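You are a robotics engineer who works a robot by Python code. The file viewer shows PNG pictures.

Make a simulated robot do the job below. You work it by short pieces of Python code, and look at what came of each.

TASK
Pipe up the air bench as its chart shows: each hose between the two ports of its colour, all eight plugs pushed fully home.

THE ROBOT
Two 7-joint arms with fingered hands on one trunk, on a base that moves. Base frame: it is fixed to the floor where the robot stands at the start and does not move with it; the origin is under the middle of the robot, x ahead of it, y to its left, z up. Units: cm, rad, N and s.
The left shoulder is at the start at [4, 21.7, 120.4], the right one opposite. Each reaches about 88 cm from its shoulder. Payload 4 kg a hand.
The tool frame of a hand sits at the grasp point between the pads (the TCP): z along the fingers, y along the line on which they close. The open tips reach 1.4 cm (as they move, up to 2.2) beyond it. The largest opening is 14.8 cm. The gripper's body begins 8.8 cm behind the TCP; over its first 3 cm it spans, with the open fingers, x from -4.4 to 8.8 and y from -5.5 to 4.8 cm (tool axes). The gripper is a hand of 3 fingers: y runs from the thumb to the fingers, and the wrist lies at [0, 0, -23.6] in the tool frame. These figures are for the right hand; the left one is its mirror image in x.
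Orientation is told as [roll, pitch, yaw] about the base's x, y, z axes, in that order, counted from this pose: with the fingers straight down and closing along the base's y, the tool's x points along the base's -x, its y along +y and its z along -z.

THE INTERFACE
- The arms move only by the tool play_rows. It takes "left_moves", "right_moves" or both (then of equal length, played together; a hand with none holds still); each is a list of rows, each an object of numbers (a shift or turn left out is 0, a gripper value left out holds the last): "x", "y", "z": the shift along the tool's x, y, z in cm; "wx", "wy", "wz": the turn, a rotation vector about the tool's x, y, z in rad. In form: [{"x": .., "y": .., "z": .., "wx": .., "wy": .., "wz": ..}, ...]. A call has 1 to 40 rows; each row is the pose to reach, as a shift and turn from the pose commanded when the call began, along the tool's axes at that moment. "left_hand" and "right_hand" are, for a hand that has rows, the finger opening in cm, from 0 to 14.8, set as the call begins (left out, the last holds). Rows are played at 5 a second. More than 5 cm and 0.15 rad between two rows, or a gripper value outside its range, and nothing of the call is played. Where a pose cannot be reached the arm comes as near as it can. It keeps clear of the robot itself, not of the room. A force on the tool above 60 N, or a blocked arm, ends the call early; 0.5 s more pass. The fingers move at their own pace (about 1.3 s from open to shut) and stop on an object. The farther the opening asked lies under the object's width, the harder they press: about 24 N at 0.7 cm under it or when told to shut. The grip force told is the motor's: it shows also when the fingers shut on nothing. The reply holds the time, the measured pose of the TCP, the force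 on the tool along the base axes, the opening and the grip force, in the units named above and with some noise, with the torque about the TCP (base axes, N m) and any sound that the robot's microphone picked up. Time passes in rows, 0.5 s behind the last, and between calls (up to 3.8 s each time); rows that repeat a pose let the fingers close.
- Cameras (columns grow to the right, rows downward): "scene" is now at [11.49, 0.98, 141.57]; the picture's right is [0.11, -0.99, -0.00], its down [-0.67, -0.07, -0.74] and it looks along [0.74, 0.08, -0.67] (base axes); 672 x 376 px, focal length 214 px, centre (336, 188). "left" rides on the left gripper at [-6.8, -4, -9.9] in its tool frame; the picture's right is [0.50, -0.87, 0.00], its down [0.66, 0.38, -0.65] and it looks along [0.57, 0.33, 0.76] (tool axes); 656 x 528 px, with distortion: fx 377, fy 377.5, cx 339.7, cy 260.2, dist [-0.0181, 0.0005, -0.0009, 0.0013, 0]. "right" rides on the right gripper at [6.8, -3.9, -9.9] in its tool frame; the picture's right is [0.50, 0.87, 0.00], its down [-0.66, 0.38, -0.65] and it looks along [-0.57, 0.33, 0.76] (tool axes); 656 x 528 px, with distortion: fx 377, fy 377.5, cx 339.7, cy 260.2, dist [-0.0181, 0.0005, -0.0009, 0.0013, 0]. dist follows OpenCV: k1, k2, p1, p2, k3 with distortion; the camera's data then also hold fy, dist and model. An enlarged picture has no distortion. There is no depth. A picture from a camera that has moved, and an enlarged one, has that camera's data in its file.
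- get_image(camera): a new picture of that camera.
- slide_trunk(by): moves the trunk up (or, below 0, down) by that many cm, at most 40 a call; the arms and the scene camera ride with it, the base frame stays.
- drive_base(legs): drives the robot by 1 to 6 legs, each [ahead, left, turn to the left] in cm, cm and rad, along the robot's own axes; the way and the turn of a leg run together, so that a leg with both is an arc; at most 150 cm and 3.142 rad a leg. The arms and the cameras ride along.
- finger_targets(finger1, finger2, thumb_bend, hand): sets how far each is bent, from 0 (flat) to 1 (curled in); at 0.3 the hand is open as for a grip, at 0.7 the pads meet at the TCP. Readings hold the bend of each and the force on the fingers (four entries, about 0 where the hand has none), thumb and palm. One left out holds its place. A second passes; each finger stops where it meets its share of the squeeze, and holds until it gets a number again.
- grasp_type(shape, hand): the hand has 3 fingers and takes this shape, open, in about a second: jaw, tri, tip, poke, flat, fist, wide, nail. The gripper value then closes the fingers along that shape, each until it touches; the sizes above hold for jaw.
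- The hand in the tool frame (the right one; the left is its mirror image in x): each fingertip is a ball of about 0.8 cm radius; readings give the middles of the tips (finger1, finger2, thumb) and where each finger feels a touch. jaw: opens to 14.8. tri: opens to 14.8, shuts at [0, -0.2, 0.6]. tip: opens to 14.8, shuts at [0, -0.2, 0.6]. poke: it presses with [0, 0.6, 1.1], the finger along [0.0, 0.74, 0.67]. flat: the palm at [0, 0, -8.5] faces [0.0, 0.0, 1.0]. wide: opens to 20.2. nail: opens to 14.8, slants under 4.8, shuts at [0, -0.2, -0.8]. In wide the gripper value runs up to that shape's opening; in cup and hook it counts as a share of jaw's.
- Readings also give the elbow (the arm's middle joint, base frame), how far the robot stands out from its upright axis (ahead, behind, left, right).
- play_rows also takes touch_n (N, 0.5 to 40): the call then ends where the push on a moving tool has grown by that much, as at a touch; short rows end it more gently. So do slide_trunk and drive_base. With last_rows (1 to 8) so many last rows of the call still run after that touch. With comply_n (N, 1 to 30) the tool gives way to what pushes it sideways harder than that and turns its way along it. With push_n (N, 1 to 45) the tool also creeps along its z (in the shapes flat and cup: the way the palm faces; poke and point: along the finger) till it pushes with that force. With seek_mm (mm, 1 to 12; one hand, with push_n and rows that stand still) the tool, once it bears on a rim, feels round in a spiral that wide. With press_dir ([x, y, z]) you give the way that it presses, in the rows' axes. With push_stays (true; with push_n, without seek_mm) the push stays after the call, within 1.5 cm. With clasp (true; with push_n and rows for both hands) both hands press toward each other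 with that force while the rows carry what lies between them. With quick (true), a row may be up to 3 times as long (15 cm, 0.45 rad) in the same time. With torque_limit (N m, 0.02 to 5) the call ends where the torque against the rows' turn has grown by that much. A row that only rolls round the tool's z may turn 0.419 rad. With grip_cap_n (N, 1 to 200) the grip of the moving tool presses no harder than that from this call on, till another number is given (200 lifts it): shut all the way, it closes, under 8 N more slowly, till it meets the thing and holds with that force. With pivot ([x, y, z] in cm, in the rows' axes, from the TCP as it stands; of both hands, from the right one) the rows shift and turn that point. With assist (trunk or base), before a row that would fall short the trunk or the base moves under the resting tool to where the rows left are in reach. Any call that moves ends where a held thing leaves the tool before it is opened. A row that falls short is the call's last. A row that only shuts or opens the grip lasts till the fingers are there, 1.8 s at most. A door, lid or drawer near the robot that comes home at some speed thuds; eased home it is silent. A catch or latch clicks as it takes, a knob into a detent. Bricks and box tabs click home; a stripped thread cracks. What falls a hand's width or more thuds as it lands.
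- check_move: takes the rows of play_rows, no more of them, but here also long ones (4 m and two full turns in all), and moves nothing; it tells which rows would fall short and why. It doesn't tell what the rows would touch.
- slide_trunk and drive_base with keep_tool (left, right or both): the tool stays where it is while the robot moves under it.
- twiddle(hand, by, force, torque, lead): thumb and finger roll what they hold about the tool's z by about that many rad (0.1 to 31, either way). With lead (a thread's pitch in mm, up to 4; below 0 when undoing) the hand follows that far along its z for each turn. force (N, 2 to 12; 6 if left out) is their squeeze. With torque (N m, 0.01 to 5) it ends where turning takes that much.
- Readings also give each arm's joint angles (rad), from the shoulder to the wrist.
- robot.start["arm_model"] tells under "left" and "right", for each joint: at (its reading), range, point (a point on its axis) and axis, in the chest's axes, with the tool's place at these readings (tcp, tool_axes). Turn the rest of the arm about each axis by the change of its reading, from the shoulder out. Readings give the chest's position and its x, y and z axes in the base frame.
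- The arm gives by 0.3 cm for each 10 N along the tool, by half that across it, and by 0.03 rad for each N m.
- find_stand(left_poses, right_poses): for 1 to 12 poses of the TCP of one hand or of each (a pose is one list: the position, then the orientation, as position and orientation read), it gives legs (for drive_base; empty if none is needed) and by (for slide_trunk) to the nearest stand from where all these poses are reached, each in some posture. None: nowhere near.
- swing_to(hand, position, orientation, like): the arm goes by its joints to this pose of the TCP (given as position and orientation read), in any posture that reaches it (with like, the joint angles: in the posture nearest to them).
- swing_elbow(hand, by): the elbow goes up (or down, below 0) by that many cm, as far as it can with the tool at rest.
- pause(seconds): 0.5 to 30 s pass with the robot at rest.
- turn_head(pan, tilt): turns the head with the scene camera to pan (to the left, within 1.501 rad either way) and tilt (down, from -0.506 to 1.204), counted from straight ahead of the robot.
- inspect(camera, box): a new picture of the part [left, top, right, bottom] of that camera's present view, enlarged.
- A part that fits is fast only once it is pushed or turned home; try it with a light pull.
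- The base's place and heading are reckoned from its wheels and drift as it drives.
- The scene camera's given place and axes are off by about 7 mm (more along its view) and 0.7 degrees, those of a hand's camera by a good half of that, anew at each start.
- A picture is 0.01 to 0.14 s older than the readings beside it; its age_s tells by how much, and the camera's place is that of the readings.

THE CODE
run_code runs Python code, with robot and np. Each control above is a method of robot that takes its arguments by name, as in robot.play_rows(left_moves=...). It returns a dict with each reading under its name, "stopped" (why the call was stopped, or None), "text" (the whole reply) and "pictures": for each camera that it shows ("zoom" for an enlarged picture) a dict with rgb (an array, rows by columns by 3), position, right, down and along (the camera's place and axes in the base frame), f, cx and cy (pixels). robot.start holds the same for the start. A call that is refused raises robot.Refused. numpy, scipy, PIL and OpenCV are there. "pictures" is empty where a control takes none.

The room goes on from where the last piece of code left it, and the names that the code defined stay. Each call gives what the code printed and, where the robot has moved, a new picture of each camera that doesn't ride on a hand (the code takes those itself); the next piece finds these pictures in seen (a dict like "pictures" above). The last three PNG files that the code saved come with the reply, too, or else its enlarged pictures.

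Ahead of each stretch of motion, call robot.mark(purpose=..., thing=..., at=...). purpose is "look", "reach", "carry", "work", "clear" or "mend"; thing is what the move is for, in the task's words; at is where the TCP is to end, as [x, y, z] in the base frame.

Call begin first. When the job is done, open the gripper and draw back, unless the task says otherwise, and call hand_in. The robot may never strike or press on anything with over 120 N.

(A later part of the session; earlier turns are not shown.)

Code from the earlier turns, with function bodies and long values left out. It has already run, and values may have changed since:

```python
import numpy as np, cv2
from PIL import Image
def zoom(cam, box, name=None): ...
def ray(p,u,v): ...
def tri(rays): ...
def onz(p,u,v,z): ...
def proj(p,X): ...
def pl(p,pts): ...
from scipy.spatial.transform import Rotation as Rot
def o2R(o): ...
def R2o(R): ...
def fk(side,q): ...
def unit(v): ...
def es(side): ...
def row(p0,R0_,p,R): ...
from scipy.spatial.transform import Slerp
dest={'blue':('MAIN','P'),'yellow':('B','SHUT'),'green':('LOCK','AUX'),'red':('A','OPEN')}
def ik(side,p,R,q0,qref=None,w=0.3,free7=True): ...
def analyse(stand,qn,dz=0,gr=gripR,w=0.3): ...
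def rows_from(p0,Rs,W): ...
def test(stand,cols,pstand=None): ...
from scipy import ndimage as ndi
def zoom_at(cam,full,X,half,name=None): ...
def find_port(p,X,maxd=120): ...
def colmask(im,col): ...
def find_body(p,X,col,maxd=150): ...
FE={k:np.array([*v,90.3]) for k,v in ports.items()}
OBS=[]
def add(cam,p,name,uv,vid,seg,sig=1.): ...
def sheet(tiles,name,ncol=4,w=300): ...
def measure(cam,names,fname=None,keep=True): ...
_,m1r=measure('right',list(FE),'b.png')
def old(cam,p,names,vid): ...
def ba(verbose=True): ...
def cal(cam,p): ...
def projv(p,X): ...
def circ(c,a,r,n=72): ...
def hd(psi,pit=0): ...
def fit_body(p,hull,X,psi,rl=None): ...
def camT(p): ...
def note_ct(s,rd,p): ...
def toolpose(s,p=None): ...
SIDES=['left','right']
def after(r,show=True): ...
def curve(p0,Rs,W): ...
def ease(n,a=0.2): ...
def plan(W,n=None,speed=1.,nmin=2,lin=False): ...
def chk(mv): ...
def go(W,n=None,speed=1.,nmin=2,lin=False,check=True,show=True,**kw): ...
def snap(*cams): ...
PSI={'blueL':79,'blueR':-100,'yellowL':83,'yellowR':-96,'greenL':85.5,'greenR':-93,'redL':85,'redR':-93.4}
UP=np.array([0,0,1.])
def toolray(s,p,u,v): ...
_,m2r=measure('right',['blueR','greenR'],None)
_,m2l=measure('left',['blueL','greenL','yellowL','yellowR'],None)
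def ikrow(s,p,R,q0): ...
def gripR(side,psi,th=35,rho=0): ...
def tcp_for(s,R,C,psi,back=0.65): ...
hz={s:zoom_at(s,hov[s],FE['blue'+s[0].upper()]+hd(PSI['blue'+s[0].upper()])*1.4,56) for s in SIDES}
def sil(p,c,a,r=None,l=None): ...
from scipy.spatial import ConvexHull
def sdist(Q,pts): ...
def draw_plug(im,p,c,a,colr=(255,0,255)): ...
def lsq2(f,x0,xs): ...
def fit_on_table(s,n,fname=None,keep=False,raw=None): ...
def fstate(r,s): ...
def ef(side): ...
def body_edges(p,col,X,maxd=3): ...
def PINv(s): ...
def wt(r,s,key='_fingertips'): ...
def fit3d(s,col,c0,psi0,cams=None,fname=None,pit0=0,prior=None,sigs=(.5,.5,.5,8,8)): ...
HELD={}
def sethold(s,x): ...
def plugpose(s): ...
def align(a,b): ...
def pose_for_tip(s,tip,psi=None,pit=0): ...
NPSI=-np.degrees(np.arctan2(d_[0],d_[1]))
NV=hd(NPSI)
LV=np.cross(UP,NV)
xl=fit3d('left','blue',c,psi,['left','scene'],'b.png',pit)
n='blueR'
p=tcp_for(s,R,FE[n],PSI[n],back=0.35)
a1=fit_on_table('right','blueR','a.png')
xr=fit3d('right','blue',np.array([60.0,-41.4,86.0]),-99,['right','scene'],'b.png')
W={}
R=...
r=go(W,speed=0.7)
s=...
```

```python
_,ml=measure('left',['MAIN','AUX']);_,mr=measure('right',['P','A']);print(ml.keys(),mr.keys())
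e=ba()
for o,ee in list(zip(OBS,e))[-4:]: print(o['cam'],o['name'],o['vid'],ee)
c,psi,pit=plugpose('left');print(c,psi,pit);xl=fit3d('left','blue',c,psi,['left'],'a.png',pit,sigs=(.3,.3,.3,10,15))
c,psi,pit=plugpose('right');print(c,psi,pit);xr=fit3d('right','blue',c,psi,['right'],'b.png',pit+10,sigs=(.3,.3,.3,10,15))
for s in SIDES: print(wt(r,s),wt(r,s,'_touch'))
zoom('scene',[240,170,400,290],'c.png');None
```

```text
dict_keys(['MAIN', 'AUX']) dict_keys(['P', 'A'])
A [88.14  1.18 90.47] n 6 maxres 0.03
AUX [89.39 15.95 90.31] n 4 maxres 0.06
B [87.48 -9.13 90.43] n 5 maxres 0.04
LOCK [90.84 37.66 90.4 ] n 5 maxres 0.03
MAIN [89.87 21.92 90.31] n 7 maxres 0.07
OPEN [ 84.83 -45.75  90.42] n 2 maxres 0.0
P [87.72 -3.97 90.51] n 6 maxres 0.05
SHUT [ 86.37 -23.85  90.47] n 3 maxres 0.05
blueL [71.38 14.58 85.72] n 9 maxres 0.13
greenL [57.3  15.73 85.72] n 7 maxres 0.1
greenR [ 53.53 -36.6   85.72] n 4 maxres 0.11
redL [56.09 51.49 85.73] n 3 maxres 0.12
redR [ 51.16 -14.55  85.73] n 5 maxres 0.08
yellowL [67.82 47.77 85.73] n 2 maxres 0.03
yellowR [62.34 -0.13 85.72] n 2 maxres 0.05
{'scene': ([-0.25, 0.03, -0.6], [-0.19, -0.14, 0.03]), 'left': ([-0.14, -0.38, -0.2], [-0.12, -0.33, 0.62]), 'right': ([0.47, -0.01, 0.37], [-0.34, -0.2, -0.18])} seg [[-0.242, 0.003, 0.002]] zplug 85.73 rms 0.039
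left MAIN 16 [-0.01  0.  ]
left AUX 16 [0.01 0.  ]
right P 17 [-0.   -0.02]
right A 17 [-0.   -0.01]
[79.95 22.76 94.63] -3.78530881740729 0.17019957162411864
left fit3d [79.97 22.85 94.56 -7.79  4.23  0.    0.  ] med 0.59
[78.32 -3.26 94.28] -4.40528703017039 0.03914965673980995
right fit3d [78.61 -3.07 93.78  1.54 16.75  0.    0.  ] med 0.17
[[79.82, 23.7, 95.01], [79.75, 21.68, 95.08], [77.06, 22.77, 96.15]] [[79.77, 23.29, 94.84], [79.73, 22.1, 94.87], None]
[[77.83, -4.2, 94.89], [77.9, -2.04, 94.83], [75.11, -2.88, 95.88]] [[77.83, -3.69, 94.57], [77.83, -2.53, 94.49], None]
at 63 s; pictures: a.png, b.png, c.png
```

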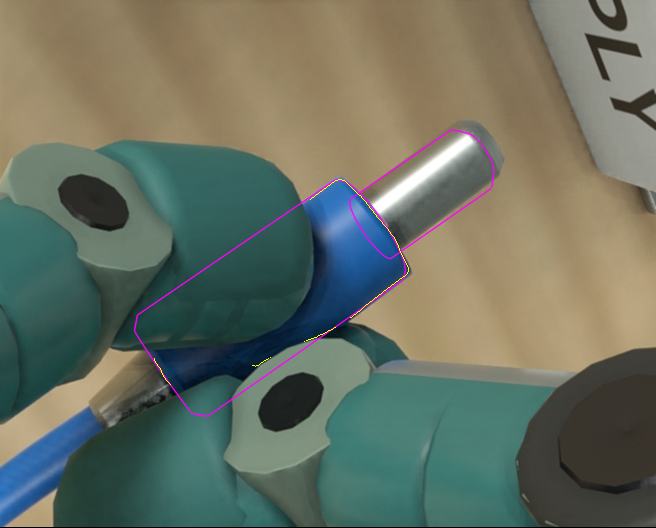

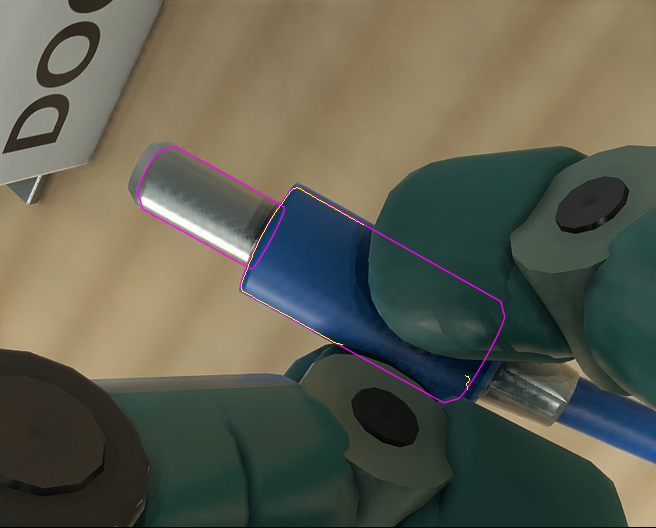

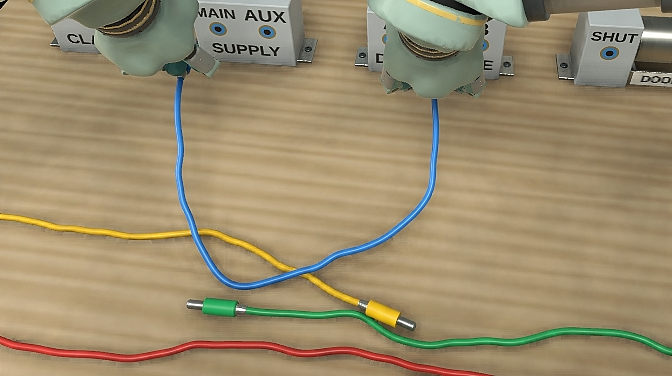

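```python
DIM=dict(RB=0.675,LB=2.8,RT=0.40,LT=1.5,CH=0.14)
def parts(p,c,a,D=None):
    D=D or DIM;RB_,LB_,RT_,LT_,CH_=[D[k] for k in ('RB','LB','RT','LT','CH')]
    B=np.vstack([circ(c+a*(LB_/2-.04),a,RB_),circ(c+a*LB_/2,a,RB_-.04),circ(c-a*(LB_/2-.12),a,RB_),circ(c-a*LB_/2,a,RB_-.12)])
    T=np.vstack([circ(c+a*LB_/2,a,RT_),circ(c+a*(LB_/2+LT_-CH_),a,RT_),circ(c+a*(LB_/2+LT_),a,RT_-CH_*0.8)])
    return projv(p,B),projv(p,T)
def sd(Q,pts):
    eq=ConvexHull(Q).equations;return (pts@eq[:,:2].T+eq[:,2]).max(1)
def outline(Q,step=4):
    h=ConvexHull(Q);V=Q[h.vertices];V=np.vstack([V,V[:1]]);L=np.r_[0,np.cumsum(np.linalg.norm(np.diff(V,axis=0),axis=1))]
    t=np.arange(0,L[-1],step);P=np.c_[np.interp(t,L,V[:,0]),np.interp(t,L,V[:,1])]
    return P,h.equations[(P@h.equations[:,:2].T+h.equations[:,2]).argmax(1),:2]
def prep(p,col):
    im=p['rgb'];g=cv2.GaussianBlur(im,(0,0),1.0).astype(np.float32)
    lin=np.log(g+12);hsv=cv2.cvtColor(cv2.GaussianBlur(im,(0,0),1.5),cv2.COLOR_RGB2HSV).astype(float);h=hsv[...,0]*2;sat=hsv[...,1]/255
    teal=((h>(153 if col=='green' else 125))&(h<192)&(sat>0.25)).astype(np.uint8);teal=cv2.morphologyEx(teal,cv2.MORPH_OPEN,np.ones((11,11),np.uint8))
    dt=ndi.distance_transform_edt(1-teal) if teal.any() else np.full(teal.shape,99.)
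    cm={'blue':(h>196)&(h<245)&(sat>.3),'green':(h>100)&(h<153)&(sat>.3),'red':((h>340)|(h<14))&(sat>.4),'yellow':(h>34)&(h<62)&(sat>.6)}[col]
    return g,dt,cm
def edges(p,pr,c,a,rng,D=None,usetip=True):
    g,dt,cm=pr;B,T=parts(p,c,a,D);H,Wd=dt.shape;out=[];ts=np.arange(-rng,rng+.01,0.5);D=D or DIM
    rear=projv(p,circ(c-a*(D['LB']/2+.05),a,0.55))
    for k,Q in enumerate((B,T) if usetip else (B,)):
        P,N=outline(Q);keep=(P[:,0]>rng+4)&(P[:,0]<Wd-rng-5)&(P[:,1]>rng+4)&(P[:,1]<H-rng-5)
        if k==1: keep&=sd(B,P)>rng+5
        else: keep&=sd(rear,P)>4
        P,N=P[keep],N[keep]
        if len(P)==0: out.append(np.zeros((0,2)));continue
        S_=P[:,None]+ts[None,:,None]*N[:,None];samp=lambda A,S:ndi.map_coordinates(A,[S[...,1],S[...,0]],order=1,mode='nearest')
        Ii=np.stack([samp(g[...,i],S_-N[:,None]*1.2) for i in range(3)],-1);Io=np.stack([samp(g[...,i],S_+N[:,None]*1.2) for i in range(3)],-1)
        dI=Io-Ii;m=dI.mean(-1,keepdims=True);G=np.sqrt((0.5*m[...,0])**2+(2.0*np.linalg.norm(dI-m,axis=-1))**2)
        if k==0: G=G*(samp(cm.astype(float),S_-N[:,None]*5)>.5)*(samp(cm.astype(float),S_+N[:,None]*6)<.5)
        G=G*np.exp(-0.5*(ts/(rng*0.9))**2);j=G.argmax(1);gm=G.max(1)
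        wts=np.where(abs(ts[None]-ts[j][:,None])<=2.5,np.maximum(G-0.5*gm[:,None],0),0)+1e-9;tt=(wts*ts).sum(1)/wts.sum(1);E=P+tt[:,None]*N
        ok=(gm>5)&(j>0)&(j<len(ts)-1)&(samp(dt,E)>9);out.append(E[ok])
    if not usetip: out.append(np.zeros((0,2)))
    return out
def draw2(p,c,a,E=None,D=None):
    im=p['rgb'].copy()
    for Q in parts(p,c,a,D):
        for q in outline(Q,7)[0]: cv2.circle(im,tuple(np.round(q).astype(int).tolist()),0,(255,0,255),-1)
    if E:
        for e_ in E:
            for q in e_: cv2.circle(im,tuple(np.round(q).astype(int).tolist()),0,(255,255,0),-1)
    return im
def eres(p,E,c,a,D=None):
    B,T=parts(p,c,a,D);return np.r_[sd(B,E[0]),0.6*sd(T,E[1])] if len(E[1]) else sd(B,E[0])
tiles=[]
for cam,raw,n,c0,ps in [('right',m2r['blueR'][0],'blue',[60.2,-40.62],-101),('left',m2l['blueL'][0],'blue',[71.38,14.58],79),('right',hz['right'],'blue',[60.2,-40.62],-101),('left',hz['left'],'blue',[71.38,14.58],79)]:
    p=cal(cam,raw);pr=prep(p,n);pts=body_edges(p,n,np.r_[c0,85.72])
    x,_=lsq2(lambda x:sdist(sil(p,np.r_[x[:2],85.72],hd(x[2])),pts[::2]),[*c0,ps],[.1,.1,2]);x=np.r_[x,[DIM[k] for k in DIM]];x0=x.copy()
    for rng in (10,6,4):
        E=edges(p,pr,np.r_[x[:2],85.72],hd(x[2]),rng,dict(zip(DIM,x[3:])))
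        x,res=lsq2(lambda x:np.r_[eres(p,E,np.r_[x[:2],85.72],hd(x[2]),dict(zip(DIM,x[3:]))),(x[3:]-x0[3:])/0.05],x,[.1,.1,2,.02,.05,.02,.05,.05])
    print(cam,np.round(x,3).tolist(),np.median(abs(res)).round(2));tiles.append(draw2(p,np.r_[x[:2],85.72],hd(x[2]),E,dict(zip(DIM,x[3:]))))
Image.fromarray(np.vstack([np.hstack(tiles[:2]),np.hstack(tiles[2:])])).save('a.png')
```

```text
right [60.273, -40.604, -101.326, 0.686, 2.885, 0.386, 1.57, 0.141] 0.11
left [71.269, 14.622, 78.171, 0.684, 2.878, 0.385, 1.54, 0.133] 0.12
right [60.191, -40.788, -101.156, 0.684, 2.8, 0.38, 1.414, 0.005] 0.14
left [71.452, 14.537, 78.115, 0.678, 2.8, 0.374, 1.538, 0.124] 0.2
at 63 s; pictures: a.png
```

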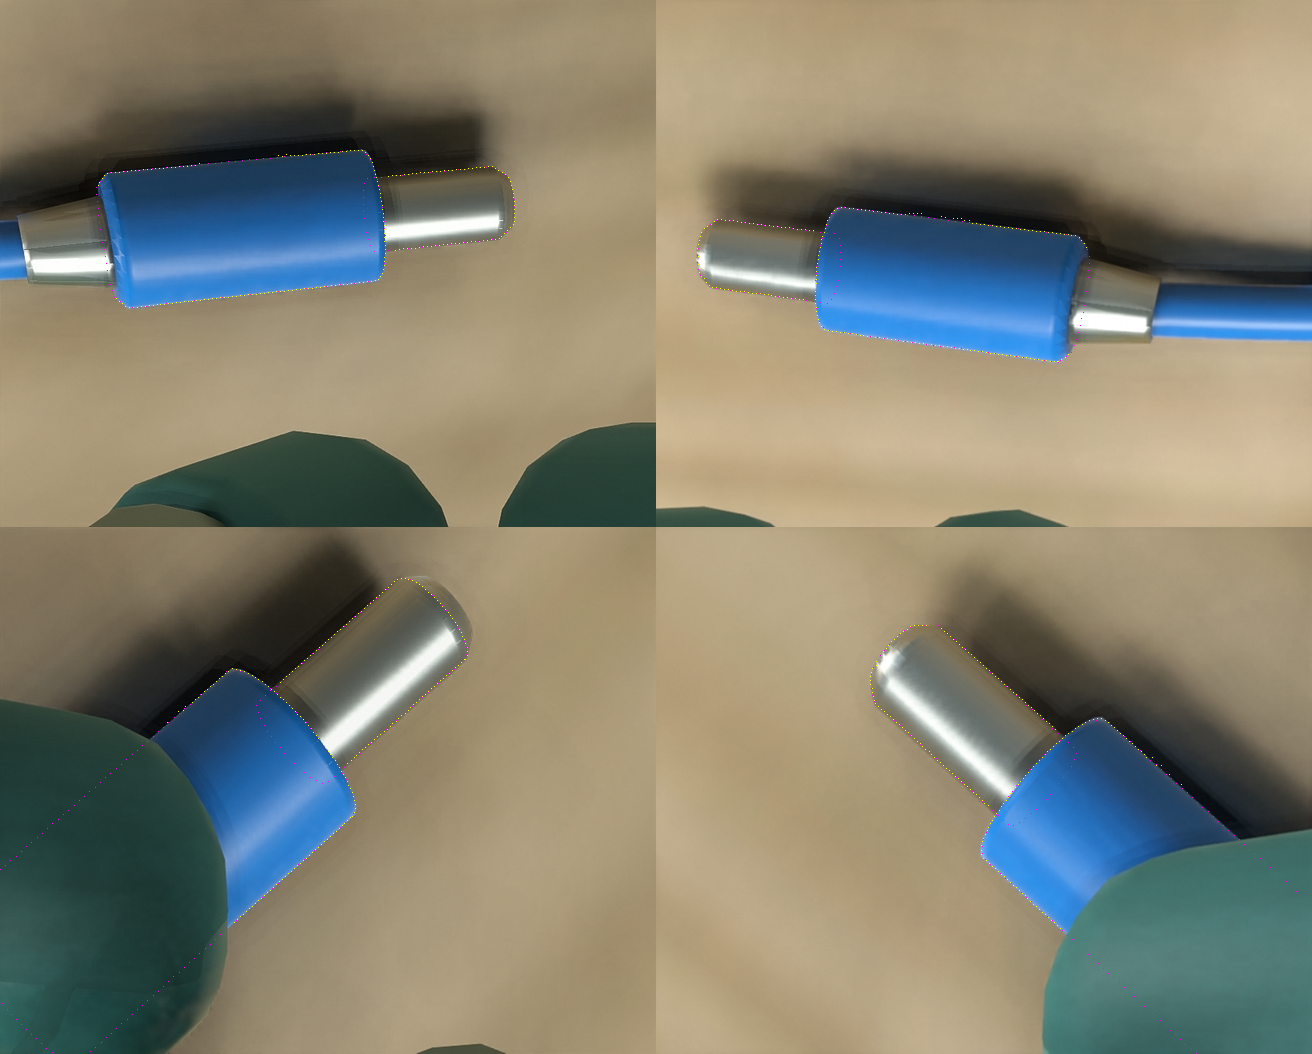

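```python
DIM.update(RB=0.684,LB=2.88,RT=0.383,LT=1.55,CH=0.135);RB,LB,RT,LT=0.684,2.88,0.383,1.55
def fithand(s,col,x0=None,fname=None,rngs=(22,14,8,5,4),usetip=True,sigs=(.3,.3,.3,12,15),ahead=0.9,half=58):
    if x0 is None: c,psi,pit=plugpose(s);x0=np.r_[c,psi,pit]
    x0=np.array(x0[:5],float);full=cal(s,robot.get_image(camera=s)['pictures'][s]);raw=zoom_at(s,full,x0[:3]+hd(*x0[3:])*ahead,half);p=cal(s,raw);pr=prep(p,col);x=x0.copy()
    pts=body_edges(p,col,x0[:3]+hd(*x0[3:])*.9)
    if pts is not None and len(pts)>30 and rngs[0]>15:
        x,_=lsq2(lambda x:np.r_[0.3*sdist(sil(p,x[:3],hd(*x[3:])),pts[::3]),(x-x0)/np.array(sigs)*2],x,[.1,.1,.1,2,2])
    for rng in rngs:
        E=edges(p,pr,x[:3],hd(*x[3:]),rng,usetip=usetip)
        x,res=lsq2(lambda x:np.r_[eres(p,E,x[:3],hd(*x[3:]))*min(1,6/rng),(x-x0)/np.array(sigs)],x,[.1,.1,.1,2,2])
    im=draw2(p,x[:3],hd(*x[3:]),E)
    if fname: Image.fromarray(im).save(fname)
    t,R=toolpose(s);print(s,'plug',x,'tip',x[:3]+hd(*x[3:])*(LB/2+LT),'in tool',R.T@(x[:3]-t),R.T@hd(*x[3:]),'n',[len(e_) for e_ in E],'med',np.median(abs(res)).round(2));return x
xl=fithand('left','blue',xl,'a.png');xr=fithand('right','blue',xr,'b.png')
```

```text
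left plug [80.03 22.68 94.39 -1.62 10.43] tip [82.97 22.59 94.93] in tool [0.06 0.33 0.99] [ 0.   -0.93  0.36] n [110, 139] med 0.18
right plug [78.45 -3.27 94.07  0.48 19.12] tip [81.28 -3.25 95.05] in tool [0.15 0.13 1.3 ] [-0.07 -0.97  0.22] n [156, 149] med 0.14
at 63 s; pictures: a.png, b.png
```

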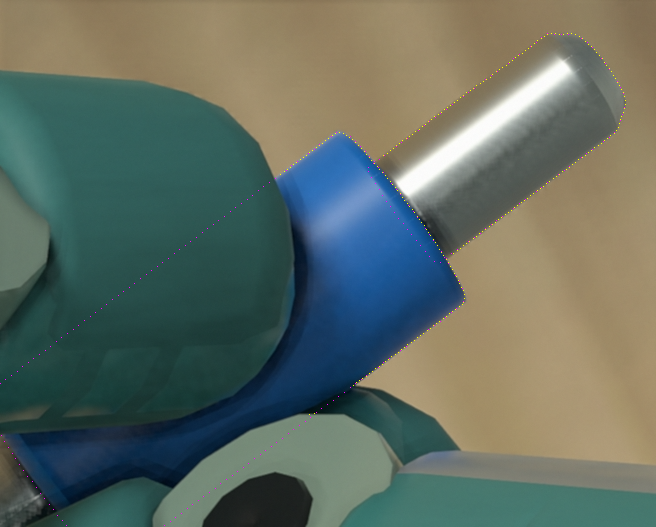

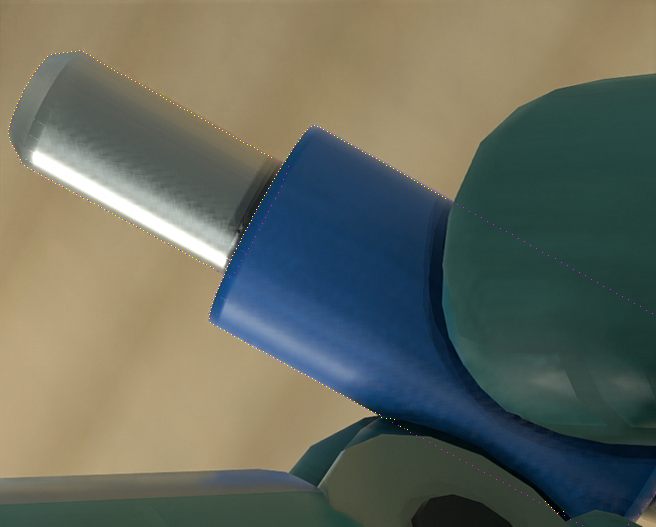

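```python
RING=[0.80,1.05]
def ring_edges(p,c,rad,rng,kind):
    g=cv2.GaussianBlur(p['rgb'],(0,0),1.0).astype(np.float32);t=np.linspace(0,2*np.pi,120,endpoint=False)
    P=projv(p,c+rad*(np.outer(np.cos(t),LV)+np.outer(np.sin(t),UP)));Tn=np.roll(P,-1,0)-np.roll(P,1,0);N=np.c_[Tn[:,1],-Tn[:,0]];N/=np.linalg.norm(N,axis=1)[:,None]
    if ((P-P.mean(0))*N).sum()<0: N=-N
    H,Wd=g.shape[:2];keep=(P[:,0]>rng+4)&(P[:,0]<Wd-rng-5)&(P[:,1]>rng+4)&(P[:,1]<H-rng-5);P,N=P[keep],N[keep]
    ch=g[...,0]-g[...,2];ts=np.arange(-rng,rng+.01,.5);S_=P[:,None]+ts[None,:,None]*N[:,None];samp=lambda A,S:ndi.map_coordinates(A,[S[...,1],S[...,0]],order=1,mode='nearest')
    G=(samp(ch,S_+N[:,None]*1.2)-samp(ch,S_-N[:,None]*1.2))*(1 if kind==0 else -1);ci,co=samp(ch,S_-N[:,None]*3.5),samp(ch,S_+N[:,None]*3.5)
    G=G*(((ci<-20)&(co>15)) if kind==0 else ((ci>25)&(abs(co)<22)))
    j=G.argmax(1);gm=G.max(1);w=np.where(abs(ts[None]-ts[j][:,None])<=2.5,np.maximum(G-.5*gm[:,None],0),0)+1e-9;E=P+((w*ts).sum(1)/w.sum(1))[:,None]*N
    return E[(gm>12)&(j>0)&(j<len(ts)-1)]
def ring_res(p,E,c,rad):
    if len(E)==0: return np.zeros(0)
    t=np.linspace(0,2*np.pi,200,endpoint=False);return sd(projv(p,c+rad*(np.outer(np.cos(t),LV)+np.outer(np.sin(t),UP))),E)
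def fitport(s,name,c0=None,fname=None,calib=False,raw=None,half=58):
    c0=np.array(FE[name] if c0 is None else c0,float)
    if raw is None:
        full=cal(s,robot.get_image(camera=s)['pictures'][s]);raw=zoom_at(s,full,c0,half)
    p=cal(s,raw);v=unit(c0-p['position']);x=np.r_[c0,RING]
    e0=find_port(p,c0,90)
    if e0 is not None:
        o,d=ray(p,*e0[0]);x[:3]=o+d*((c0-o)@d)
    for rng in (12,6,4):
        E=[ring_edges(p,x[:3],x[3+k],rng,k) for k in (0,1)]
        x,res=lsq2(lambda x:np.r_[ring_res(p,E[0],x[:3],x[3]),ring_res(p,E[1],x[:3],x[4]),(x[:3]-c0)/1.0,((x[:3]-c0)@v)/(0.0005 if calib else 1),(x[3:]-RING)/(1 if calib else 0.00005)],x,[.1,.1,.1,.02,.02])
    if fname:
        im=p['rgb'].copy()
        for e_ in E:
            for q in e_: cv2.circle(im,tuple(np.round(q).astype(int).tolist()),0,(255,0,255),-1)
        Image.fromarray(im).save(fname)
    print(s,name,np.round(x,3).tolist(),'n',[len(e_) for e_ in E],'med',np.median(abs(res)).round(2));return x[:3]
for n in ml: fitport('left',n,None,'a.png',True,ml[n][0])
for n in mr: fitport('right',n,None,'b.png',True,mr[n][0])
for n in ('P','B','SHUT','AUX'): fitport('right',n,None,None,True,m1r[n][0])
```

```text
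left MAIN [89.866, 21.917, 90.311, 0.807, 1.063] n [120, 120] med 0.32
left AUX [89.382, 15.956, 90.299, 0.809, 1.061] n [120, 120] med 0.3
right P [87.7, -3.939, 90.499, 0.792, 1.04] n [120, 120] med 0.2
right A [88.118, 1.191, 90.468, 0.795, 1.045] n [120, 120] med 0.2
right P [87.731, -4.005, 90.501, 0.801, 1.049] n [120, 120] med 0.1
right B [87.466, -9.115, 90.422, 0.808, 1.057] n [120, 120] med 0.13
right SHUT [86.361, -23.819, 90.455, 0.803, 1.058] n [120, 120] med 0.15
right AUX [89.388, 15.962, 90.312, 0.802, 1.056] n [120, 120] med 0.1
at 63 s; pictures: a.png, b.png
```

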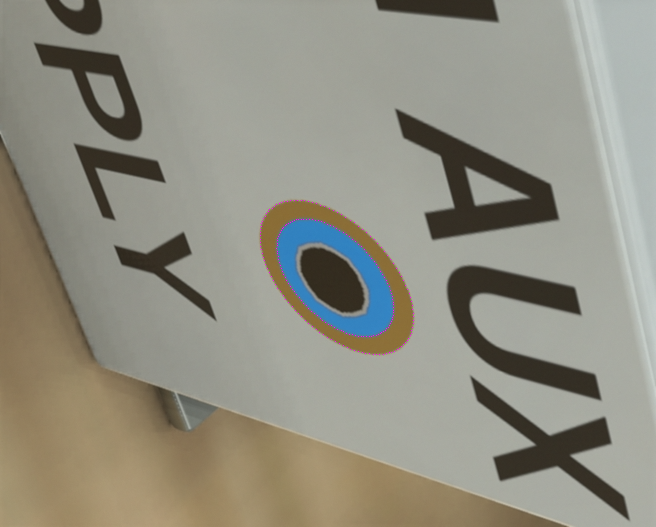

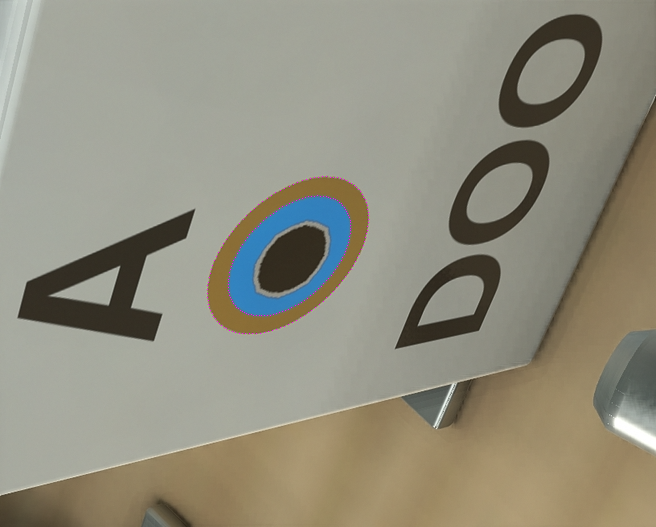

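```python
RING[:]=[0.802,1.053]
PT={'left':fitport('left','MAIN',raw=ml['MAIN'][0]),'right':fitport('right','P',raw=mr['P'][0])}
sethold('left',xl);sethold('right',xr)
W={'left':[pose_for_tip('left',PT['left']-NV*1.0,pit=2)],'right':[pose_for_tip('right',PT['right']-NV*1.2,pit=4)]}
for s in SIDES: print(R2o(W[s][0][1]))
robot.mark(purpose='carry',thing='blue hose plugs to MAIN and P',at=W['left'][-1][0].round(1).tolist())
r=go(W,nmin=8)
for s in SIDES: fstate(r,s)
pc=snap('left','right')
xl=fithand('left','blue',None,'a.png',ahead=1.6,half=64);xr=fithand('right','blue',None,'b.png',ahead=1.6,half=64)
PT={'left':fitport('left','MAIN',PT['left']),'right':fitport('right','P',PT['right'])}
def rel(x,port):
    d=x[:3]+hd(*x[3:5])*(LB/2+LT)-port;return np.array([d@NV,d@LV,d@UP,x[3]-NPSI,x[4]])
print('tip-port (ahead,left,up,yaw,pitch)',rel(xl,PT['left']),rel(xr,PT['right']))
```

```text
left MAIN [89.77, 21.983, 90.438, 0.802, 1.053] n [120, 120] med 0.34
right P [87.857, -3.865, 90.313, 0.802, 1.053] n [120, 120] med 0.21
[-0.4 -0.   1.5]
[-0.29  0.01  1.43]
t 65.5 stopped None []
  left [85.59, 22.29, 91.23] [-0.406, -0.002, 1.502] F [-1.1, -0.8, 0.2] q [1.663, 0.684, -1.986, 1.433, -2.082, 1.105, 0.586] ff [7.0, 6.4, 0.0, 0.0, 0.0, 0.0]
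  right [83.53, -3.25, 91.32] [-0.295, 0.009, 1.436] F [-0.5, -0.2, -0.2] q [1.55, -0.017, -1.791, 0.962, -2.161, 1.466, 0.672] ff [6.6, 6.4, 0.0, 0.1, 0.1, 0.0]
left bend [0.7, 0.7, 0.91] tips [[-0.95, 0.2, 0.34], [1.07, 0.18, 0.27], [0.04, 1.93, -2.07]] ff [7.0, 6.4, 0.0, 0.0, 0.0, 0.0] grip 6.7 touch [[-0.51, 0.28, 0.51], [0.57, 0.34, 0.53], None] F [-1.1, -0.8, 0.2]
right bend [0.7, 0.7, 0.89] tips [[1.12, 0.17, 0.31], [-1.04, 0.26, 0.31], [-0.01, 2.02, -2.02]] ff [6.6, 6.4, 0.0, 0.1, 0.1, 0.0] grip 6.9 touch [[0.59, 0.35, 0.63], [-0.48, 0.42, 0.5], None] F [-0.5, -0.2, -0.2]
left plug [85.67 22.09 90.23 -4.11  1.78] tip [88.65 21.88 90.32] in tool [0.05 0.33 0.97] [ 0.   -0.93  0.37] n [99, 114] med 0.27
right plug [83.7  -3.56 90.22 -4.23  4.16] tip [86.67 -3.77 90.44] in tool [0.2  0.12 1.23] [-0.06 -0.97  0.22] n [131, 136] med 0.28
left MAIN [89.804, 21.869, 90.368, 0.802, 1.053] n [120, 5] med 0.78
right P [87.921, -3.941, 90.201, 0.802, 1.053] n [120, 0] med 0.16
tip-port (ahead,left,up,yaw,pitch) [-1.15 -0.07 -0.04 -0.01  1.78] [-1.26  0.08  0.24 -0.13  4.16]
at 66 s; pictures: scene, right.png, a.png, b.png
```

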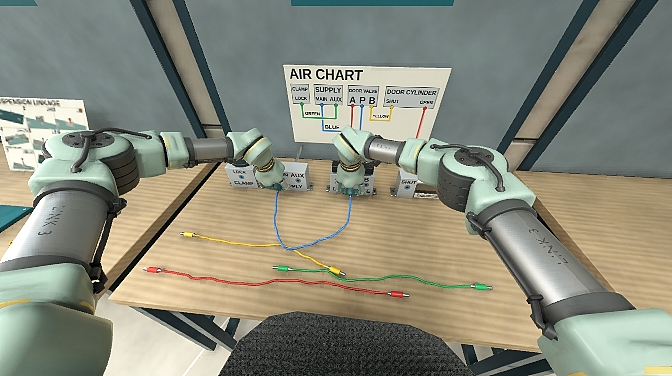

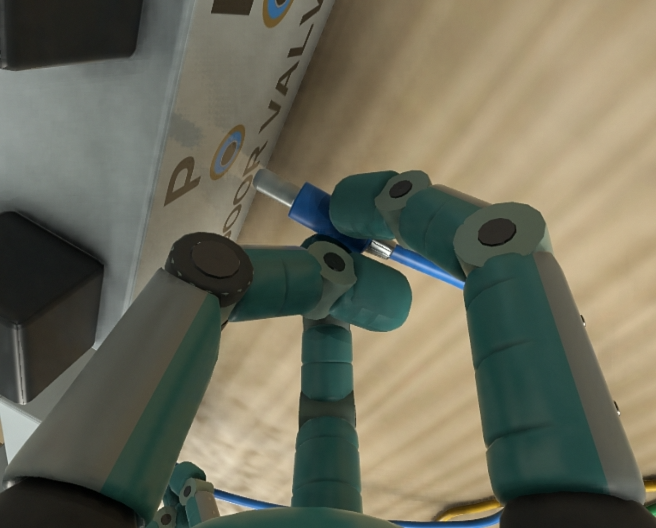

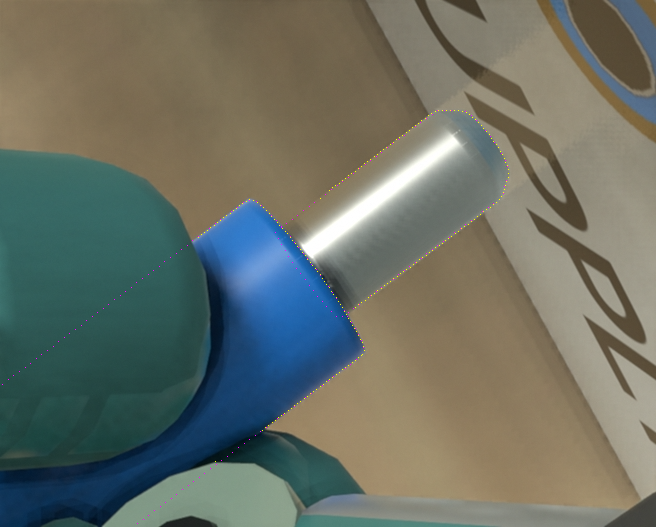

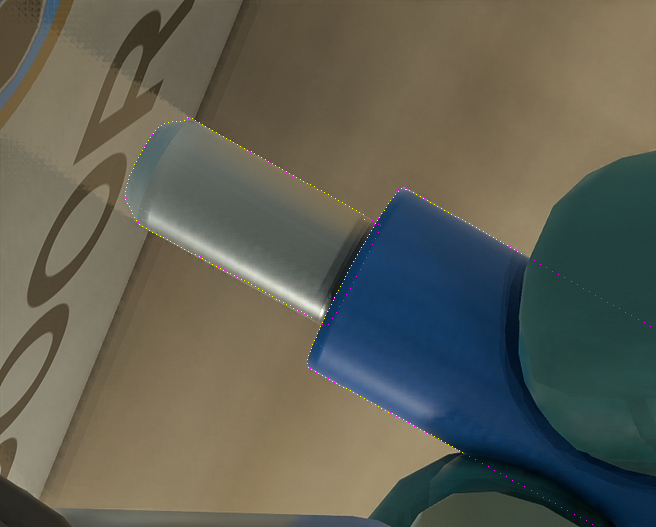

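```python
def ring_edges(p,c,rad,rng,kind):
    g=cv2.GaussianBlur(p['rgb'],(0,0),1.0).astype(np.float32);t=np.linspace(0,2*np.pi,120,endpoint=False)
    P=projv(p,c+rad*(np.outer(np.cos(t),LV)+np.outer(np.sin(t),UP)));Tn=np.roll(P,-1,0)-np.roll(P,1,0);N=np.c_[Tn[:,1],-Tn[:,0]];N/=np.linalg.norm(N,axis=1)[:,None]
    if ((P-P.mean(0))*N).sum()<0: N=-N
    H,Wd=g.shape[:2];keep=(P[:,0]>rng+4)&(P[:,0]<Wd-rng-5)&(P[:,1]>rng+4)&(P[:,1]<H-rng-5);P,N=P[keep],N[keep]
    ch=g[...,0]-g[...,2];ts=np.arange(-rng,rng+.01,.5);S_=P[:,None]+ts[None,:,None]*N[:,None];samp=lambda A,S:ndi.map_coordinates(A,[S[...,1],S[...,0]],order=1,mode='nearest')
    G=(samp(ch,S_+N[:,None]*1.2)-samp(ch,S_-N[:,None]*1.2))*(1 if kind==0 else -1);ci,co=samp(ch,S_-N[:,None]*3.5),samp(ch,S_+N[:,None]*3.5)
    G=G*(((ci<0)&(co>30)) if kind==0 else ((ci>35)&(ci-co>15)&(co>-15)))
    j=G.argmax(1);gm=G.max(1);w=np.where(abs(ts[None]-ts[j][:,None])<=2.5,np.maximum(G-.5*gm[:,None],0),0)+1e-9;E=P+((w*ts).sum(1)/w.sum(1))[:,None]*N
    return E[(gm>8)&(j>0)&(j<len(ts)-1)]
PT={'left':fitport('left','MAIN',PT['left'],'a.png'),'right':fitport('right','P',PT['right'],'b.png')}
print('tip-port (ahead,left,up,yaw,pitch)',rel(xl,PT['left']),rel(xr,PT['right']))
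snap('left');None
```

```text
left MAIN [89.791, 21.9, 90.413, 0.802, 1.053] n [120, 120] med 0.71
right P [87.897, -3.97, 90.262, 0.802, 1.053] n [120, 120] med 0.22
tip-port (ahead,left,up,yaw,pitch) [-1.13 -0.1  -0.09 -0.01  1.78] [-1.24  0.11  0.18 -0.13  4.16]
at 66 s; pictures: a.png, b.png, left.png
```

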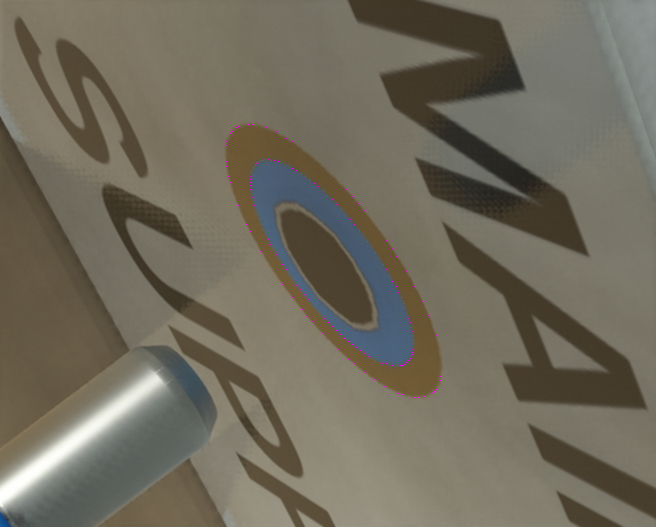

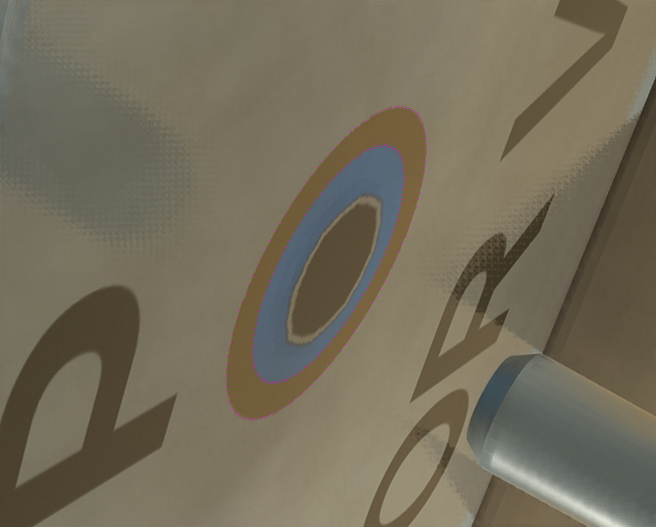

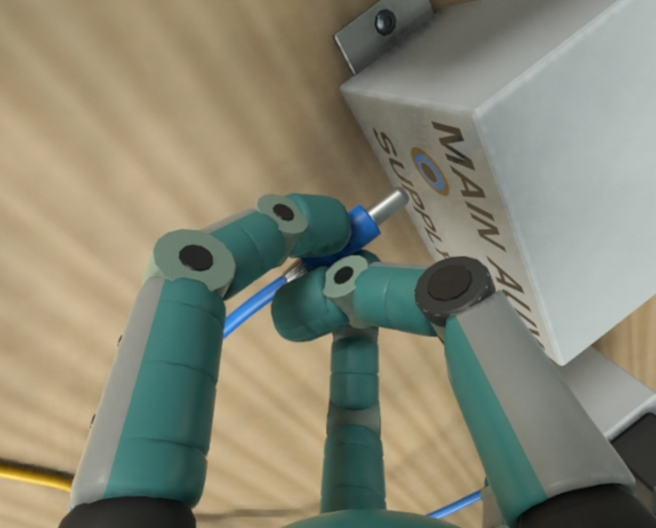

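```python
def shift_to(s,x,port,depth):
    t,R=toolpose(s);d=port+NV*depth-(x[:3]+hd(*x[3:5])*(LB/2+LT));return t+d,R
s='left';sethold(s,xl)
robot.mark(purpose='work',thing='blue plug into MAIN',at=shift_to(s,xl,PT[s],1.5)[0].round(1).tolist())
r=go({s:[shift_to(s,xl,PT[s],-0.5),shift_to(s,xl,PT[s],0.7)]},n=10,lin=True,touch_n=2.0);fstate(r,s)
xl=fithand(s,'blue',None,'a.png',rngs=(12,8,5,4),ahead=1.6,half=64,usetip=False,sigs=(.1,.1,.1,3,3));print(rel(xl,PT[s]))
snap(s);None
```

```text
t 68.1 stopped stopped in row 10 (left hand): the force on the tool changed by as much as was asked; the commanded pose now lies on the row's line, as far along as the tool got []
  left [87.33, 22.17, 91.44] [-0.406, -0.002, 1.502] F [0.6, -0.1, -1.0] q [1.651, 0.651, -1.97, 1.346, -2.04, 1.101, 0.522] ff [7.0, 6.4, 0.0, 0.0, 0.0, 0.0]
  right [83.5, -3.3, 91.26] [-0.295, 0.009, 1.436] F [-0.7, -0.2, -0.7] q [1.55, -0.017, -1.791, 0.96, -2.161, 1.464, 0.672] ff [6.9, 6.4, 0.0, 0.0, 0.0, 0.0]
left bend [0.7, 0.7, 0.91] tips [[-0.98, 0.3, 0.24], [1.16, 0.27, 0.32], [0.04, 1.93, -2.07]] ff [7.0, 6.4, 0.0, 0.0, 0.0, 0.0] grip 6.6 touch [[-0.49, 0.38, 0.6], [0.66, 0.42, 0.46], None] F [0.6, -0.1, -1.0]
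left plug [87.34 22.07 90.25 -2.61  2.55] tip [90.32 21.94 90.38] in tool [0.03 0.4  1.  ] [-0.02 -0.93  0.35] n [98, 0] med 0.11
[ 0.53  0.07 -0.03  1.49  2.55]
at 68 s; pictures: scene, a.png, left.png
```

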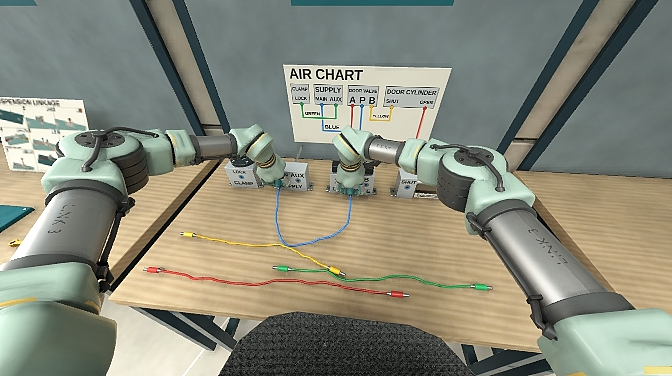

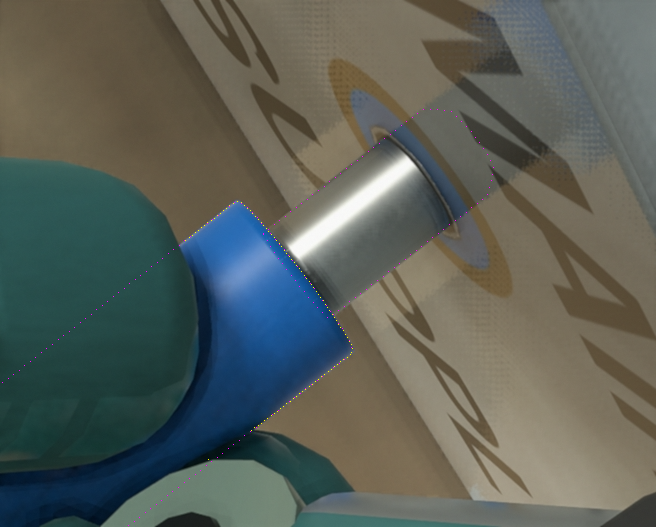

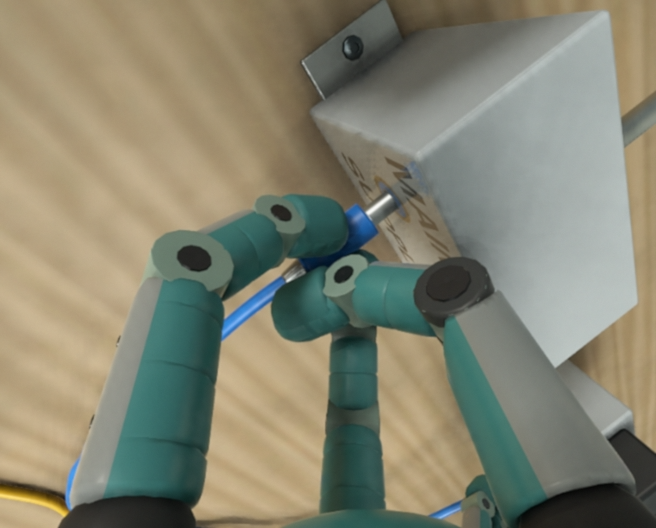

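```python
def lean(s,t,R,deg,adv,piv=np.array([0.0,0.38,0.55])):
    P=t+R@piv;Q=Rot.from_rotvec(-LV*np.radians(deg)).as_matrix();R2=Q@R
    return P+NV*adv-R2@piv,R2
t,R=toolpose(s);print(np.degrees(np.arcsin((R@[0,0,1])@NV)),np.degrees(np.arcsin((lean(s,t,R,9,0)[1]@[0,0,1])@NV)))
def lean_path(s,deg,a1,a2,n1=4,n2=8,dz=0.):
    t,R=toolpose(s);W=[lean(s,t,R,deg*k/n1,a1*k/n1) for k in range(1,n1+1)]+[lean(s,t,R,deg,a1+(a2-a1)*k/n2) for k in range(1,n2+1)]
    W=[(p+UP*dz*min(1,(k+1)/n1),R_) for k,(p,R_) in enumerate(W)]
    return {s+'_moves':rows_from(t,R,W)}
# the hand leans back: its z axis gains a forward share
mv=lean_path(s,9,0.3,1.5,dz=0.05);print(chk(mv))
r=after(robot.play_rows(**mv,touch_n=8.0));fstate(r,s);print(r['text'].split('\n')[-3:])
xl=fithand(s,'blue',np.r_[PT[s]-NV*1.6,NPSI,0],'a.png',rngs=(22,12,8,5,4),ahead=1.0,half=64,usetip=False,sigs=(.4,.1,.1,3,3));print(rel(xl,PT[s]))
snap(s);None
```

```text
23.317604963661328 32.31759059718478
True
t 70.5 stopped stopped in row 9 (left hand): the force on the tool changed by as much as was asked; the commanded pose now lies on the row's line, as far along as the tool got []
  left [87.73, 22.21, 91.51] [-0.562, 0.002, 1.502] F [-3.0, 0.0, 1.0] q [1.623, 0.714, -1.96, 1.484, -2.276, 1.0, 0.766] ff [7.3, 6.6, 0.0, 0.0, 0.1, 0.0]
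  right [83.49, -3.31, 91.26] [-0.295, 0.009, 1.436] F [0.4, -1.1, -0.9] q [1.548, -0.019, -1.791, 0.956, -2.159, 1.464, 0.668] ff [7.0, 6.4, 0.0, 0.0, 0.0, 0.1]
left bend [0.69, 0.7, 0.89] tips [[-1.08, 0.37, 0.28], [1.06, 0.43, 0.43], [0.04, 1.93, -2.07]] ff [7.3, 6.6, 0.0, 0.0, 0.1, 0.0] grip 7.1 touch [[-0.61, 0.67, 0.56], [0.5, 0.44, 0.62], None] F [-3.0, 0.0, 1.0]
['chest axes: [[0.9964, -0.0843, -0.0051], [0.0843, 0.9964, -0.0015], [0.0052, 0.0011, 1.0]]', 'head pan, tilt: [0.106, 0.733]', "stopped in row 9 (left hand): the force on the tool changed by as much as was asked; the commanded pose now lies on the row's line, as far along as the tool got"]
left plug [87.58 22.09 90.17 -2.9   5.42] tip [90.55 21.94 90.46] in tool [0.02 0.7  1.01] [-0.02 -0.89  0.45] n [87, 0] med 0.16
[0.76 0.09 0.04 1.2  5.42]
at 71 s; pictures: scene, a.png, left.png
```

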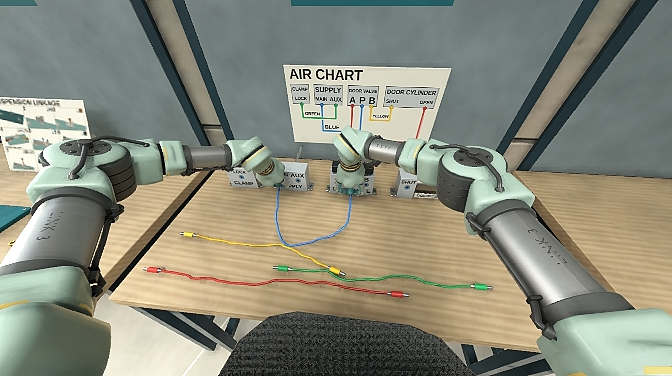

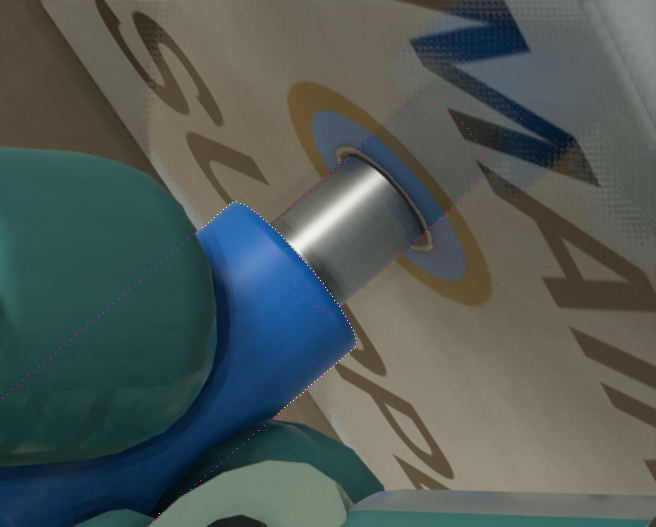

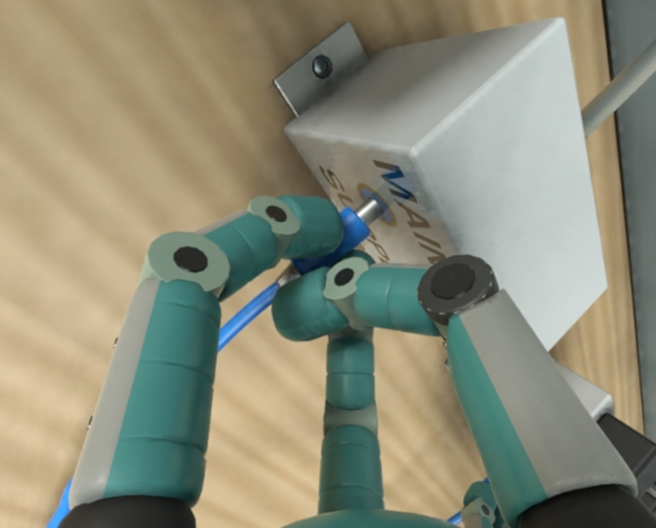

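```python
mv=lean_path(s,0,0.3,1.7,n1=3,n2=10,dz=0.2)
r=after(robot.play_rows(**mv,touch_n=16.0));fstate(r,s);print(r['text'].split('\n')[-3:])
xl=fithand(s,'blue',np.r_[PT[s]-NV*1.8,NPSI,0],'a.png',rngs=(22,12,8,5,4),ahead=1.0,half=64,usetip=False,sigs=(.4,.1,.1,3,3));print(rel(xl,PT[s]))
snap(s);None
```

```text
t 73.6 stopped None []
  left [88.82, 22.15, 91.67] [-0.559, 0.004, 1.502] F [-9.1, 0.8, 3.0] q [1.614, 0.682, -1.948, 1.405, -2.222, 0.991, 0.703] ff [9.3, 8.6, 0.1, 0.0, 0.1, 0.0]
  right [83.46, -3.24, 91.45] [-0.299, 0.009, 1.435] F [0.1, -0.6, 0.1] q [1.548, -0.021, -1.791, 0.951, -2.159, 1.464, 0.665] ff [7.0, 6.3, 0.0, 0.1, 0.1, 0.0]
left bend [0.69, 0.69, 0.88] tips [[-1.04, 0.55, 0.28], [0.96, 0.63, 0.43], [0.04, 1.93, -2.07]] ff [9.3, 8.6, 0.1, 0.0, 0.1, 0.0] grip 8.6 touch [[-0.48, 0.8, 0.73], [0.52, 0.68, 0.74], None] F [-9.1, 0.8, 3.0]
['chest position: [18.25, 0.04, 120.66]', 'chest axes: [[0.9965, -0.084, -0.0036], [0.084, 0.9965, -0.0014], [0.0037, 0.0011, 1.0]]', 'head pan, tilt: [0.106, 0.733]']
left plug [87.95 22.17 90.38 -4.21  2.04] tip [90.93 21.95 90.49] in tool [0.   1.49 0.63] [ 0.01 -0.87  0.5 ] n [43, 0] med 0.24
[ 1.13  0.13  0.07 -0.11  2.04]
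at 74 s; pictures: scene, a.png, left.png
```

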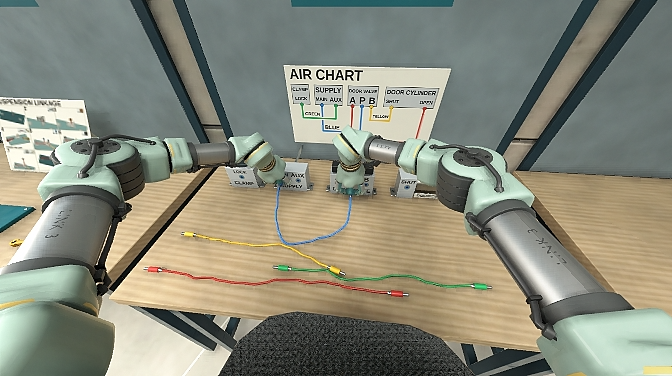

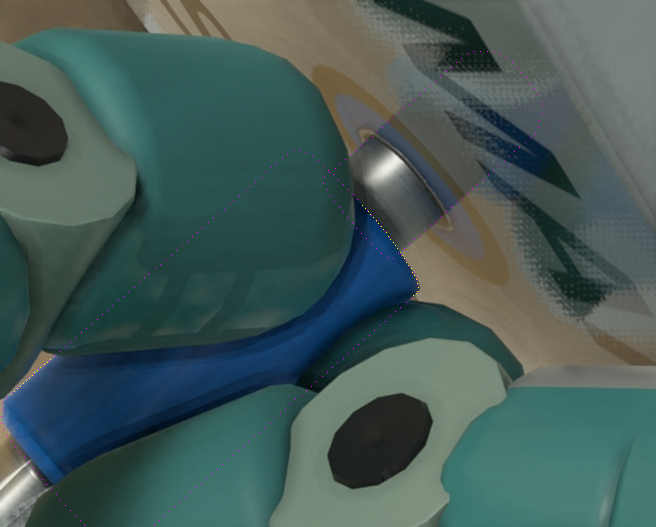

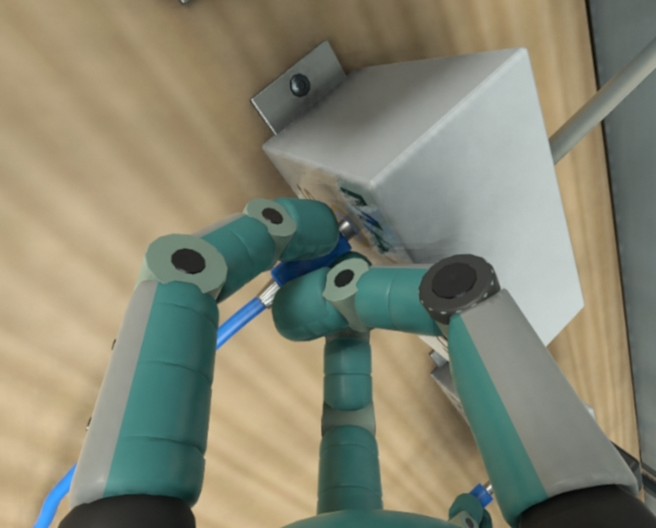

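```python
t,R=toolpose(s)
r=go({s:[(t-NV*0.65,R)]},n=3,lin=True,show=False);fstate(r,s);print(r['stopped'],toolpose(s)[0]-t)
xl=fithand(s,'blue',np.r_[PT[s]-NV*1.9,NPSI,0],'a.png',rngs=(22,12,8,5,4),ahead=1.0,half=64,usetip=False,sigs=(.4,.1,.1,3,3));print(rel(xl,PT[s]))
```

```text
left bend [0.69, 0.7, 0.9] tips [[-1.08, 0.38, 0.36], [1.03, 0.33, 0.37], [0.04, 1.93, -2.07]] ff [7.3, 6.9, 0.0, 0.0, 0.0, 0.1] grip 7.0 touch [[-0.57, 0.59, 0.86], [0.47, 0.48, 0.8], None] F [-0.1, 0.3, -0.7]
None [-0.2  -0.06 -0.2 ]
left plug [87.99 22.08 90.17 -2.4   0.67] tip [90.98 21.96 90.21] in tool [0.01 1.29 0.75] [-0.03 -0.85  0.52] n [62, 0] med 0.23
[ 1.18  0.14 -0.2   1.7   0.67]
at 75 s; pictures: scene, a.png
```

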